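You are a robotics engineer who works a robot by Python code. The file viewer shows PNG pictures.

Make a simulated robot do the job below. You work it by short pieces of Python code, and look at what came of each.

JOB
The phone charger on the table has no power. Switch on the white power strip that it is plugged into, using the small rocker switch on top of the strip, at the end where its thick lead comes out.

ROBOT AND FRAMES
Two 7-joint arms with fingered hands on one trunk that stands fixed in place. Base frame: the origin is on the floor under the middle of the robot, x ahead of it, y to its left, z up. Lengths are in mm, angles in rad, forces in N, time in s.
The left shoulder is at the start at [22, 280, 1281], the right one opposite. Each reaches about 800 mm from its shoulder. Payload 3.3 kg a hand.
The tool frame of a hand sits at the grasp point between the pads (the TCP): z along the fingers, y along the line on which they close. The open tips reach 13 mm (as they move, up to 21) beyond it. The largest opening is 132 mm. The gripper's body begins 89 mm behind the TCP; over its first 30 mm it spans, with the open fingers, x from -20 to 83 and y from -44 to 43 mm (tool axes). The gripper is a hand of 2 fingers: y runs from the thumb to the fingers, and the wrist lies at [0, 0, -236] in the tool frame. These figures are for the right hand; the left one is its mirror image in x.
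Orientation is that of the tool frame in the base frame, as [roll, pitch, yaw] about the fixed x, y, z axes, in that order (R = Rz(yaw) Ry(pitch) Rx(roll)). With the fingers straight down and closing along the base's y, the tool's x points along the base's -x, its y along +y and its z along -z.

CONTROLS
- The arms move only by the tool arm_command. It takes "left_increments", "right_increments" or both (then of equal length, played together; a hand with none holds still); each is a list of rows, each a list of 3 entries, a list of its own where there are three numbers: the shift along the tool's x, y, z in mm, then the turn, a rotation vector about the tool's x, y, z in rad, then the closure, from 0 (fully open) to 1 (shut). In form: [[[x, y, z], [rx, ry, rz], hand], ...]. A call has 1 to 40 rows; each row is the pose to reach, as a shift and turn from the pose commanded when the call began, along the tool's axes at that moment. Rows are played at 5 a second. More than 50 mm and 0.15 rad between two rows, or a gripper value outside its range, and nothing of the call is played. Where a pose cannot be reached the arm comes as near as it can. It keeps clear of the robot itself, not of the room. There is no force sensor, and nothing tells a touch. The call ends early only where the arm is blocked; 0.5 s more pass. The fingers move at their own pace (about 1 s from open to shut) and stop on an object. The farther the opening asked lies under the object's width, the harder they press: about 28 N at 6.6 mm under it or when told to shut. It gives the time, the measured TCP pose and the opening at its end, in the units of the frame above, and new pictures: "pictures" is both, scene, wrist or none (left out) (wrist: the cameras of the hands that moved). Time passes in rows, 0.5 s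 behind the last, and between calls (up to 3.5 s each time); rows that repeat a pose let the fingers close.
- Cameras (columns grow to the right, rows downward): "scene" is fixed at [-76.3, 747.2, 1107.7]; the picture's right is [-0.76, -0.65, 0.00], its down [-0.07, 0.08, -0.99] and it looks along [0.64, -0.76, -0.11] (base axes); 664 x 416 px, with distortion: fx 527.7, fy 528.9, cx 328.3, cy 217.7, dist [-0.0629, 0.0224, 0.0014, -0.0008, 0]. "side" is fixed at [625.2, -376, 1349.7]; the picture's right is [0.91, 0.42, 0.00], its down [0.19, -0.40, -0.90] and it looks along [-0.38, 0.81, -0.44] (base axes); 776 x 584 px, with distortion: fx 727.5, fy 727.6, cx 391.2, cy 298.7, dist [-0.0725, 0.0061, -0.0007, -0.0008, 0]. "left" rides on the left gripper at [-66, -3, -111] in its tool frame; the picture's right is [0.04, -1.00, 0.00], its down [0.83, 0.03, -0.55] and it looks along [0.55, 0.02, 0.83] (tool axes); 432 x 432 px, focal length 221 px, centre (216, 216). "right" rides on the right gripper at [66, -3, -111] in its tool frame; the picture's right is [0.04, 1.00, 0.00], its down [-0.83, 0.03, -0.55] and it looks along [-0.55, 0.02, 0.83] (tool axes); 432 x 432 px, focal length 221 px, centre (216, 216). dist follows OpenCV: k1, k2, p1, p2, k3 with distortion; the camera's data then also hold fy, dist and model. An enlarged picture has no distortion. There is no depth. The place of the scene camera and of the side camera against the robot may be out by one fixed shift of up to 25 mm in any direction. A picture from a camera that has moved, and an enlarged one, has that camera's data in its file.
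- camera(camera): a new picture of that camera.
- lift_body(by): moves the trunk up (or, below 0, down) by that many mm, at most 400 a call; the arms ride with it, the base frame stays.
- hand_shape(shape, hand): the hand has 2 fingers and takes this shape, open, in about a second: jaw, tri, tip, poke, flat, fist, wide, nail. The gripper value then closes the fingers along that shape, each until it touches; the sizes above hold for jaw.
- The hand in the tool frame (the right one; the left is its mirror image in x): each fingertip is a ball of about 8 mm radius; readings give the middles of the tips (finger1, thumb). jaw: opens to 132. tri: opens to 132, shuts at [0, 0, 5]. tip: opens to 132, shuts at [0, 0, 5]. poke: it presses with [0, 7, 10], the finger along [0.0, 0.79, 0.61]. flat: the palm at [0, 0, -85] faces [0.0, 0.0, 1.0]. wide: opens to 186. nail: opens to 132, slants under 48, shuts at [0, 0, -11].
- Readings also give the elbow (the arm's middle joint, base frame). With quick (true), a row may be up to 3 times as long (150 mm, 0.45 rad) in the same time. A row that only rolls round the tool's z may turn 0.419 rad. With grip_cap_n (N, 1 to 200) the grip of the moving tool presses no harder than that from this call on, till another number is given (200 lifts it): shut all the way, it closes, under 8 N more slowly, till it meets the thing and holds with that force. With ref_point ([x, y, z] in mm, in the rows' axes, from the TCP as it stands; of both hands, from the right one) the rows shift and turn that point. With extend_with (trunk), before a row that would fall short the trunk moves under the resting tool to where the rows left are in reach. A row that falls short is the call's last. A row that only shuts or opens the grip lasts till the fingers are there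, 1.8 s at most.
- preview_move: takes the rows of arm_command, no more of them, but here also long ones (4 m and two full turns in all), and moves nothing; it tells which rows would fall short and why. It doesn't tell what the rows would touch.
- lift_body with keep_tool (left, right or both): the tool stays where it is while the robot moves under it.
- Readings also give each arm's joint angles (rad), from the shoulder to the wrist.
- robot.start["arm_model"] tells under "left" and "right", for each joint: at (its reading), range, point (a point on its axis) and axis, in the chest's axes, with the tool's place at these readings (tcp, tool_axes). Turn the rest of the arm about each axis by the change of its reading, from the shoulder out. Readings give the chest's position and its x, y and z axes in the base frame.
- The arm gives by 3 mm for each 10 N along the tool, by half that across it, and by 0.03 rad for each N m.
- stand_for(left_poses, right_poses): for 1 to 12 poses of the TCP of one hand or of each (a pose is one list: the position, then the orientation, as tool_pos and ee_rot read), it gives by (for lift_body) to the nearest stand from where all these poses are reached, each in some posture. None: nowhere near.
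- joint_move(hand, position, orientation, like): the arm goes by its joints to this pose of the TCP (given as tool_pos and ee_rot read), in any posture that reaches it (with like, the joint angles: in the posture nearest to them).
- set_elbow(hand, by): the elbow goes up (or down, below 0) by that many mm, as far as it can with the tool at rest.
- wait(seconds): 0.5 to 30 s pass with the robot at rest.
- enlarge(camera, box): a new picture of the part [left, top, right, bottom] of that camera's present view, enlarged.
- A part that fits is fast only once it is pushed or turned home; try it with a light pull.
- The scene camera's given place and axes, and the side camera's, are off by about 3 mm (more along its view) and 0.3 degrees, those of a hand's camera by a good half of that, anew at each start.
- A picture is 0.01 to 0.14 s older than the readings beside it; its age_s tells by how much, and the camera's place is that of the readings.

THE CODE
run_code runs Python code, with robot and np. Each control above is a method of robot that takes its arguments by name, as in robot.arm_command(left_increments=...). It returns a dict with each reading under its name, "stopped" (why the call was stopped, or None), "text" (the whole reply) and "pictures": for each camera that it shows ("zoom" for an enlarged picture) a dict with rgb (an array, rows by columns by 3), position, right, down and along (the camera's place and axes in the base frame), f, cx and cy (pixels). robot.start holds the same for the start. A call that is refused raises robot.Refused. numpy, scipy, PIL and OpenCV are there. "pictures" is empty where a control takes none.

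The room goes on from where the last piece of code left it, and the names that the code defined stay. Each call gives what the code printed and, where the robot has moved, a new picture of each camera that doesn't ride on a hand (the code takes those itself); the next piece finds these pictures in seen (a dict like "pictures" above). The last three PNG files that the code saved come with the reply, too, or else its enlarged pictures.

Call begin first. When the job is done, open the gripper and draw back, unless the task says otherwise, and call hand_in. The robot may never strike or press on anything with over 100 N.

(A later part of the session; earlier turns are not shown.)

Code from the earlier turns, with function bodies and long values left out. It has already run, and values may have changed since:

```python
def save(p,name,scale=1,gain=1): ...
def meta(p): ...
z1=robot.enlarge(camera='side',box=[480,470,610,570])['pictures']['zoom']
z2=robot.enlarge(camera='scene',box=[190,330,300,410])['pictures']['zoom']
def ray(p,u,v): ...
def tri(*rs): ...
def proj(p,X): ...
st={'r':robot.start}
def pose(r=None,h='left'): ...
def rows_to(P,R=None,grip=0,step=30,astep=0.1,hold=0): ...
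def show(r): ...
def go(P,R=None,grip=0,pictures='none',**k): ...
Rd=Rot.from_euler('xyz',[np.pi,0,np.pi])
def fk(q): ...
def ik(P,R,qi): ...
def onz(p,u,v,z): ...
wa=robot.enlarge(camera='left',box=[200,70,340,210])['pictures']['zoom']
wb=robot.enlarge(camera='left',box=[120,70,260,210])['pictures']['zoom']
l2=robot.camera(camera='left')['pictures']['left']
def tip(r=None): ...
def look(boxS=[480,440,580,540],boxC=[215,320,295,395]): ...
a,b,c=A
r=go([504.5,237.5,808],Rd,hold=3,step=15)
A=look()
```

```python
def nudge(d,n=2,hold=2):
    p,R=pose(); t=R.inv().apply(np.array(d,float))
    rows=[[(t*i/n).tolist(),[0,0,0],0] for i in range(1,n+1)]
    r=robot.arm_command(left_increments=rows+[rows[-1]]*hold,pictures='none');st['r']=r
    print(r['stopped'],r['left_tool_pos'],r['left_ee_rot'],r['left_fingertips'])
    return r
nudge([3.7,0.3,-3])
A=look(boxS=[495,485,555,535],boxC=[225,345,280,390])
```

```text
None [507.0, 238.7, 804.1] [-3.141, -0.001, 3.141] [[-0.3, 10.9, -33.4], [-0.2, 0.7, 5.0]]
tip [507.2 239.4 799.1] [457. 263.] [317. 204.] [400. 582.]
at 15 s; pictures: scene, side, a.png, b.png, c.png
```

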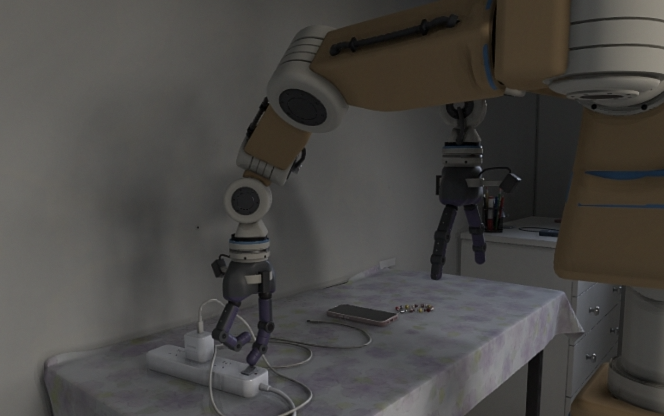

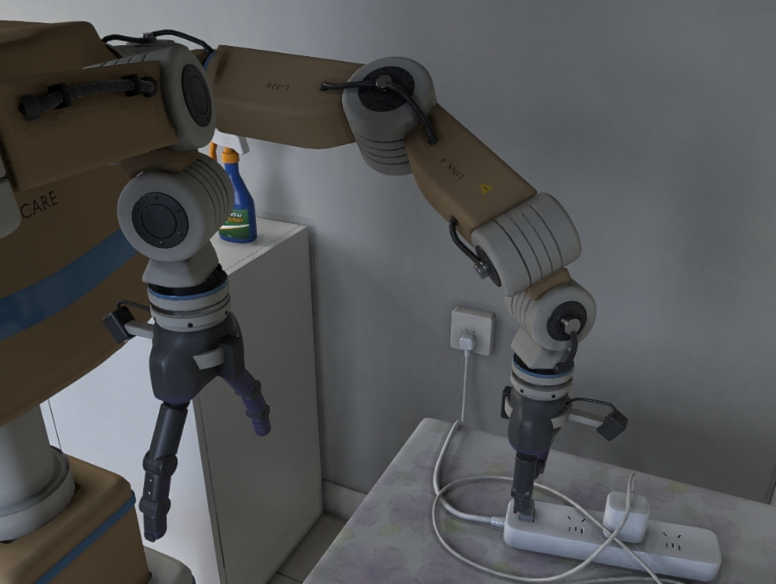

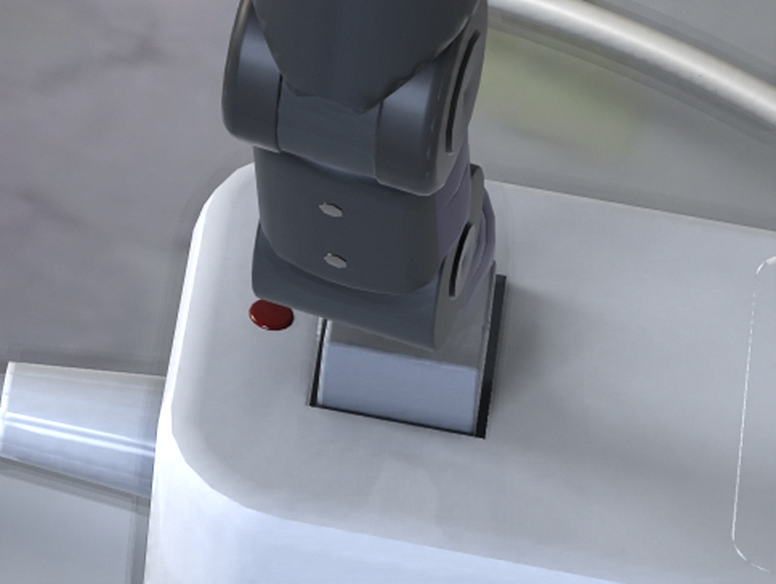

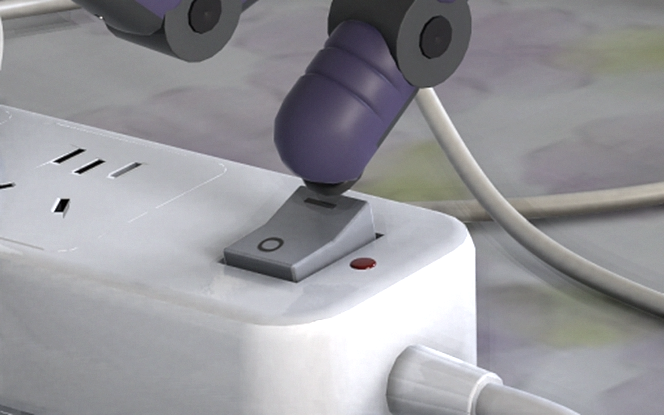

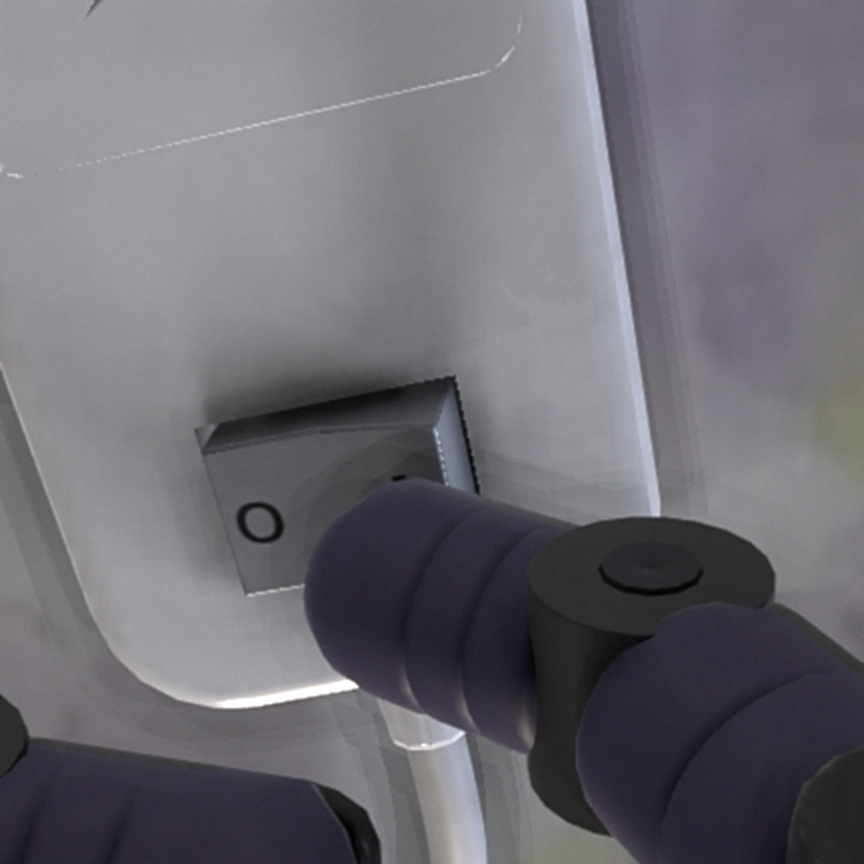

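```python
nudge([0,0,-5],n=4)
A=look(boxS=[495,485,555,535],boxC=[225,345,280,390])
```

```text
None [507.9, 236.0, 800.5] [-3.141, -0.001, -3.141] [[-0.3, 10.9, -33.4], [0.0, 1.3, 5.5]]
tip [507.9 237.3 795. ] [455. 312.] [324. 223.] [398. 580.]
at 17 s; pictures: scene, side, a.png, b.png, c.png
```

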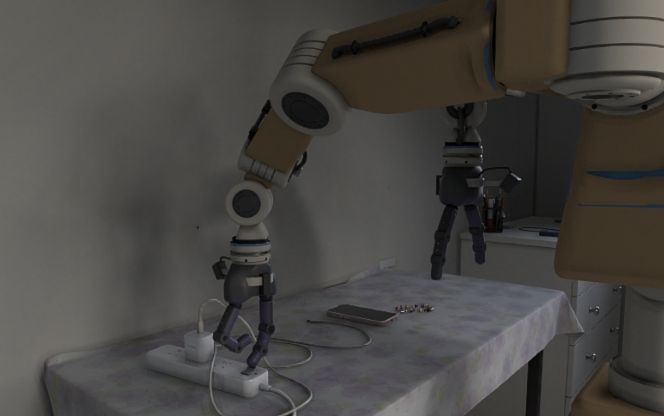

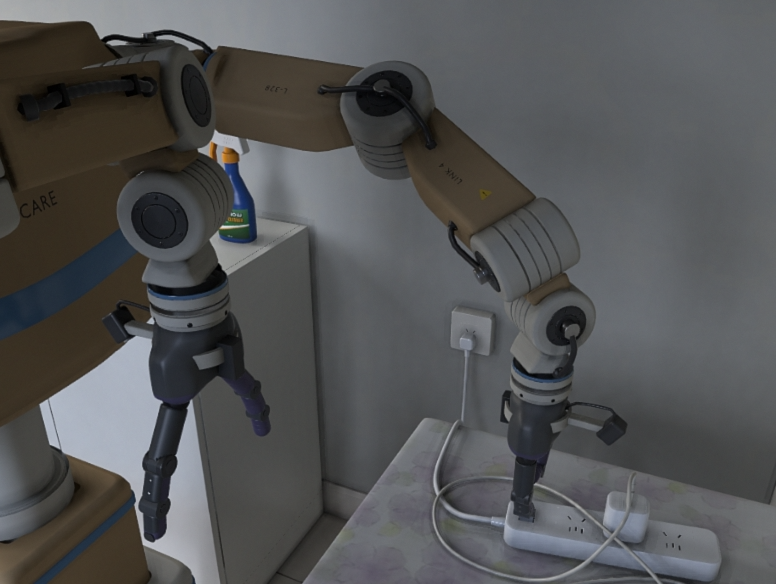

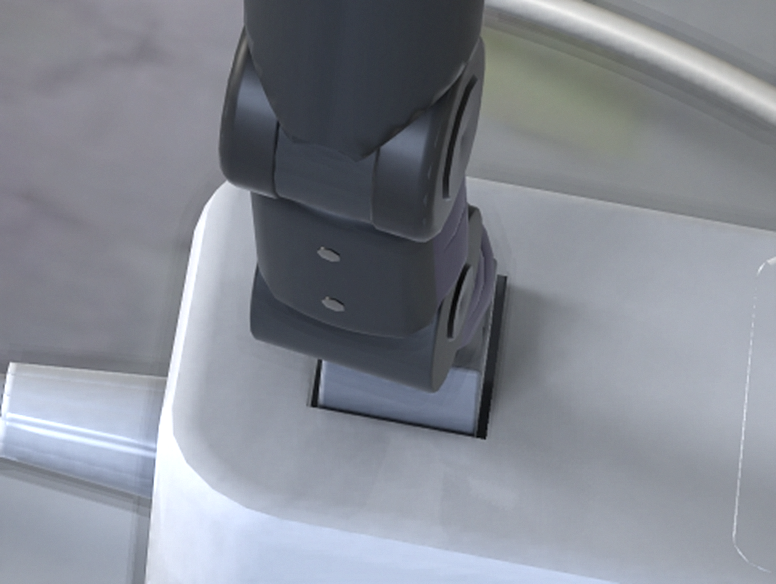

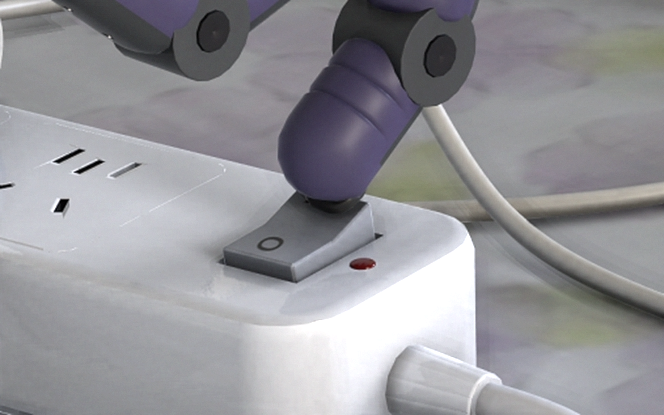

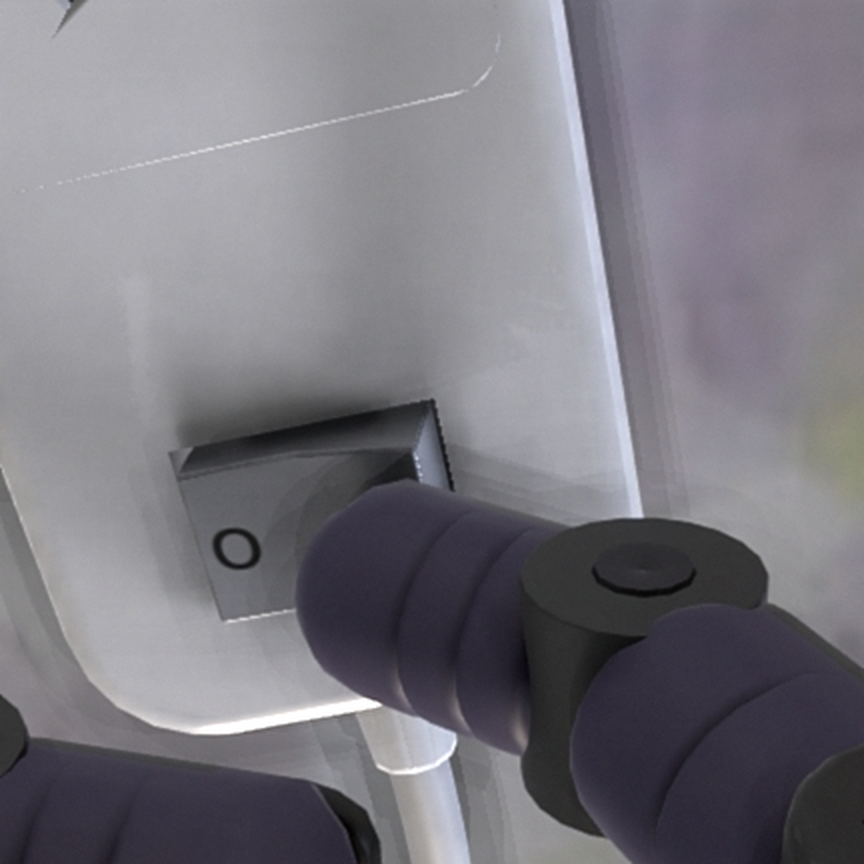

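```python
nudge([0,0.7,-3.5],n=3)
A=look(boxS=[495,485,555,535],boxC=[225,345,280,390])
```

```text
None [508.7, 237.0, 797.5] [-3.141, -0.003, -3.141] [[-0.3, 10.9, -33.4], [0.3, 0.0, 3.9]]
tip [508.4 237.  793.6] [458. 326.] [324. 230.] [392. 578.]
at 18 s; pictures: scene, side, a.png, b.png, c.png
```

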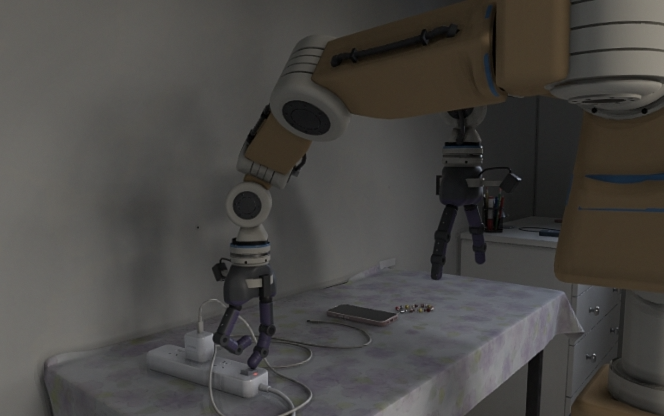

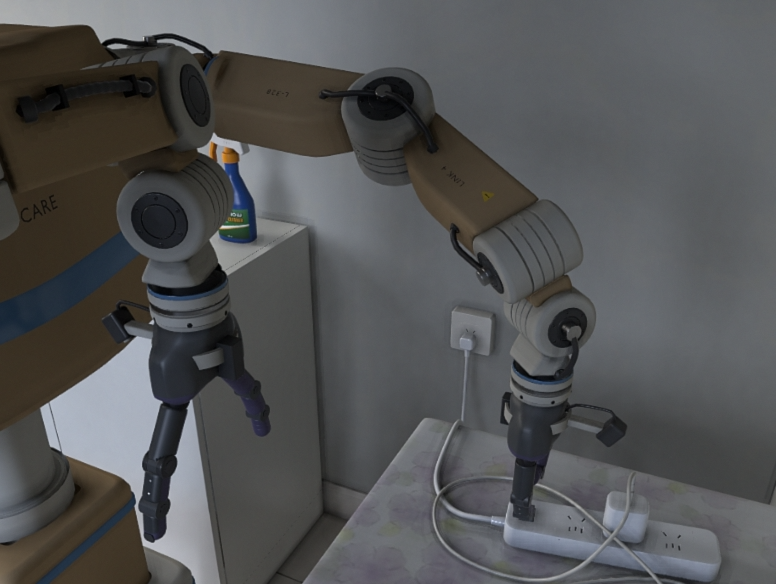

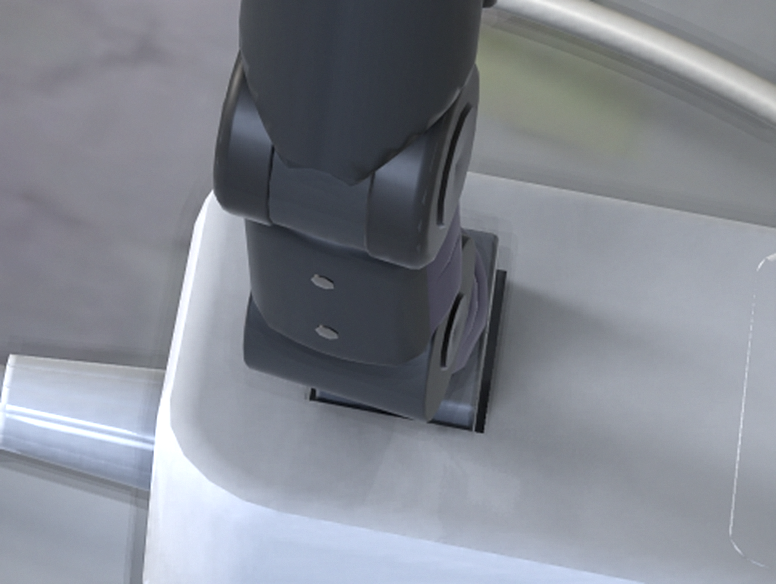

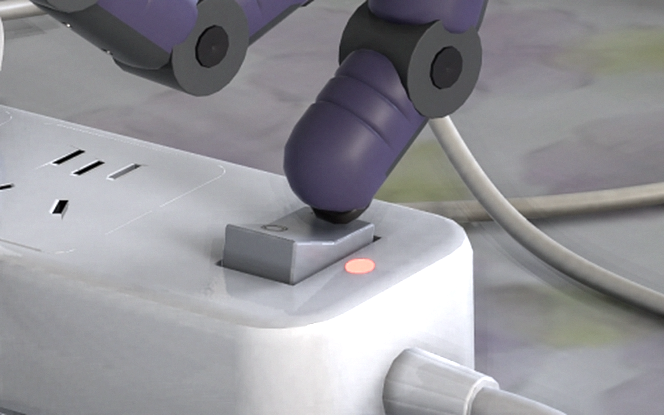

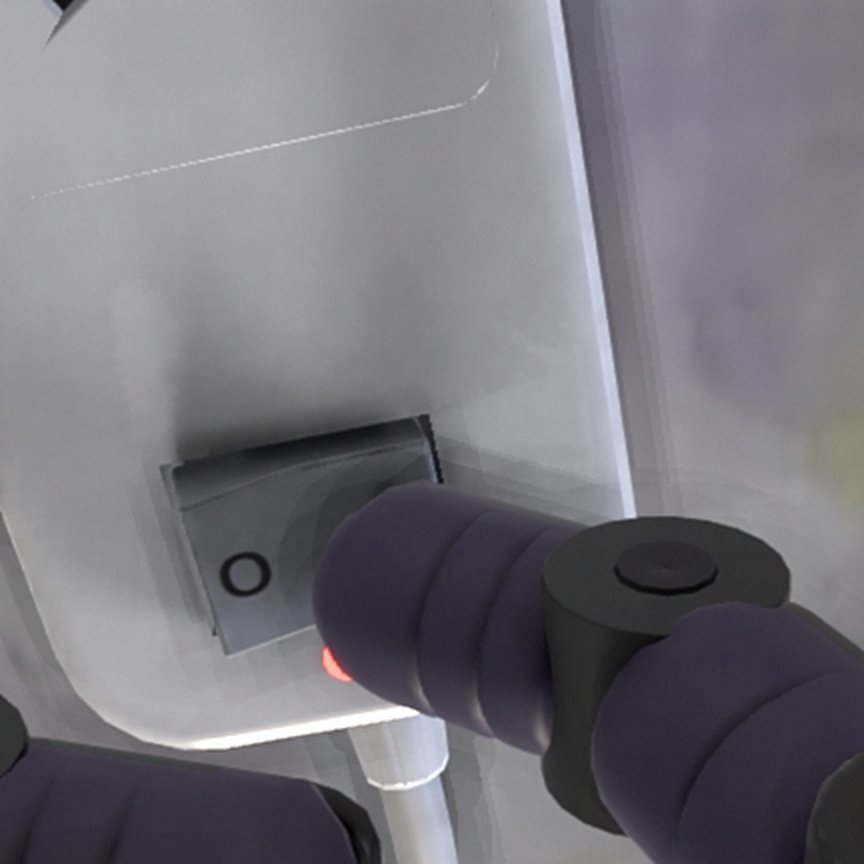

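```python
nudge([0,-1,20],n=3,hold=0)
nudge([0,0,130],n=5,hold=0)
go([460,270,1020],Rd,hold=1)
r=robot.hand_shape(shape='jaw',hand='left');st['r']=r;show(r)
r=robot.wait(seconds=3)
a=robot.enlarge(camera='side',box=[480,470,610,570])['pictures']['zoom']
b=robot.enlarge(camera='scene',box=[190,330,300,410])['pictures']['zoom']
save(a,'a.png',1,1.3);save(b,'b.png',1,1.6)
```

```text
None [508.7, 237.8, 817.0] [-3.141, -0.001, -3.141] [[-0.3, 10.9, -33.4], [0.1, -0.3, 4.5]]
None [508.1, 237.1, 947.1] [-3.141, 0.0, 3.141] [[-0.3, 10.9, -33.4], [0.1, -0.3, 4.5]]
{'stopped': None, 'clock': 22.3, 'left_tool_pos': [459.1, 270.7, 1019.2], 'left_ee_rot': [-3.141, 0.0, 3.141], 'left_grip_width': 0.2, 'left_shape': 'poke', 'left_fingertips': [[-0.3, 10.9, -33.4], [0.1, -0.3, 4.5]], 'left_joint angles': [2.224, 0.368, -2.232, 1.41, -1.267, 0.63, -2.197], 'left_elbow': [261.6, 363.1, 1345.7], "left joints allow a turn about the tool's z of": [0.873, -5.236]}
{'stopped': None, 'clock': 23.2, 'left_tool_pos': [458.9, 271.1, 1019.0], 'left_ee_rot': [-3.141, 0.0, 3.141], 'left_grip_width': 123.1, 'left_shape': 'jaw', 'left_fingertips': [[0.6, 71.7, 4.2], [0.0, -73.9, 5.2]], 'left_joint angles': [2.224, 0.368, -2.232, 1.41, -1.269, 0.632, -2.197], 'left_elbow': [259.5, 363.2, 1345.2]}
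at 26 s; pictures: scene, side, a.png, b.png
```

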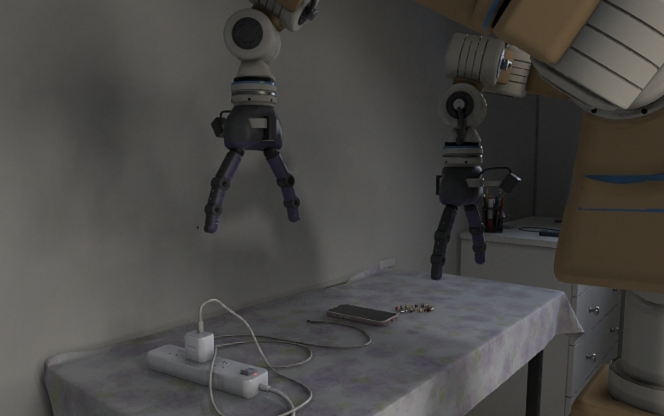

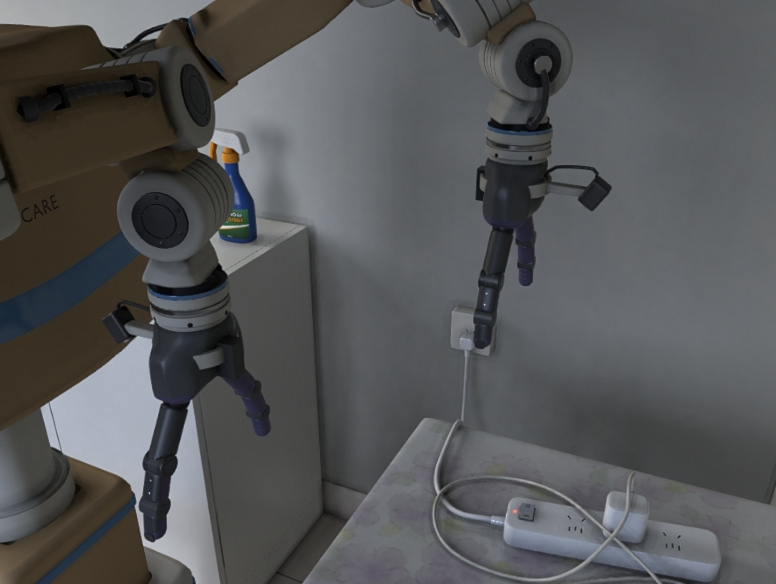

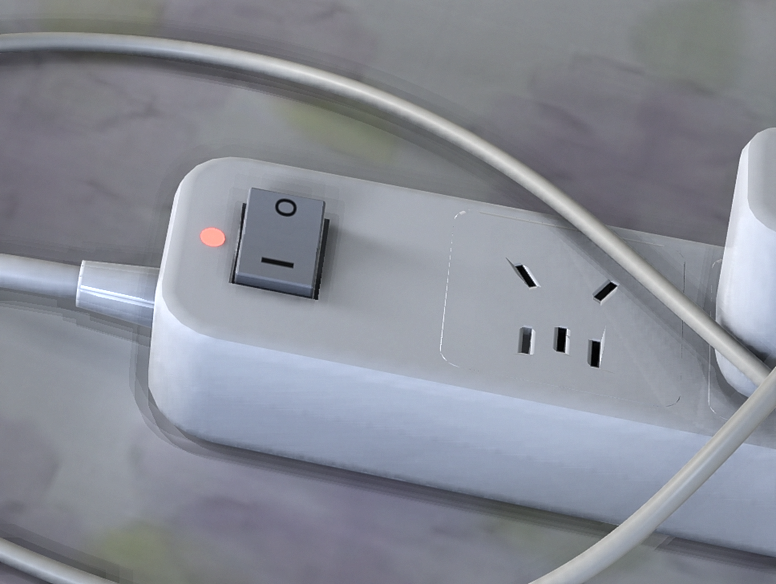

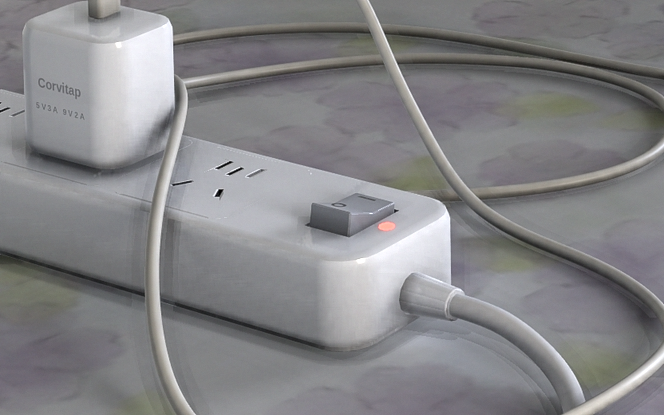

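Request:
hand_in()

```text
Handed in.
```

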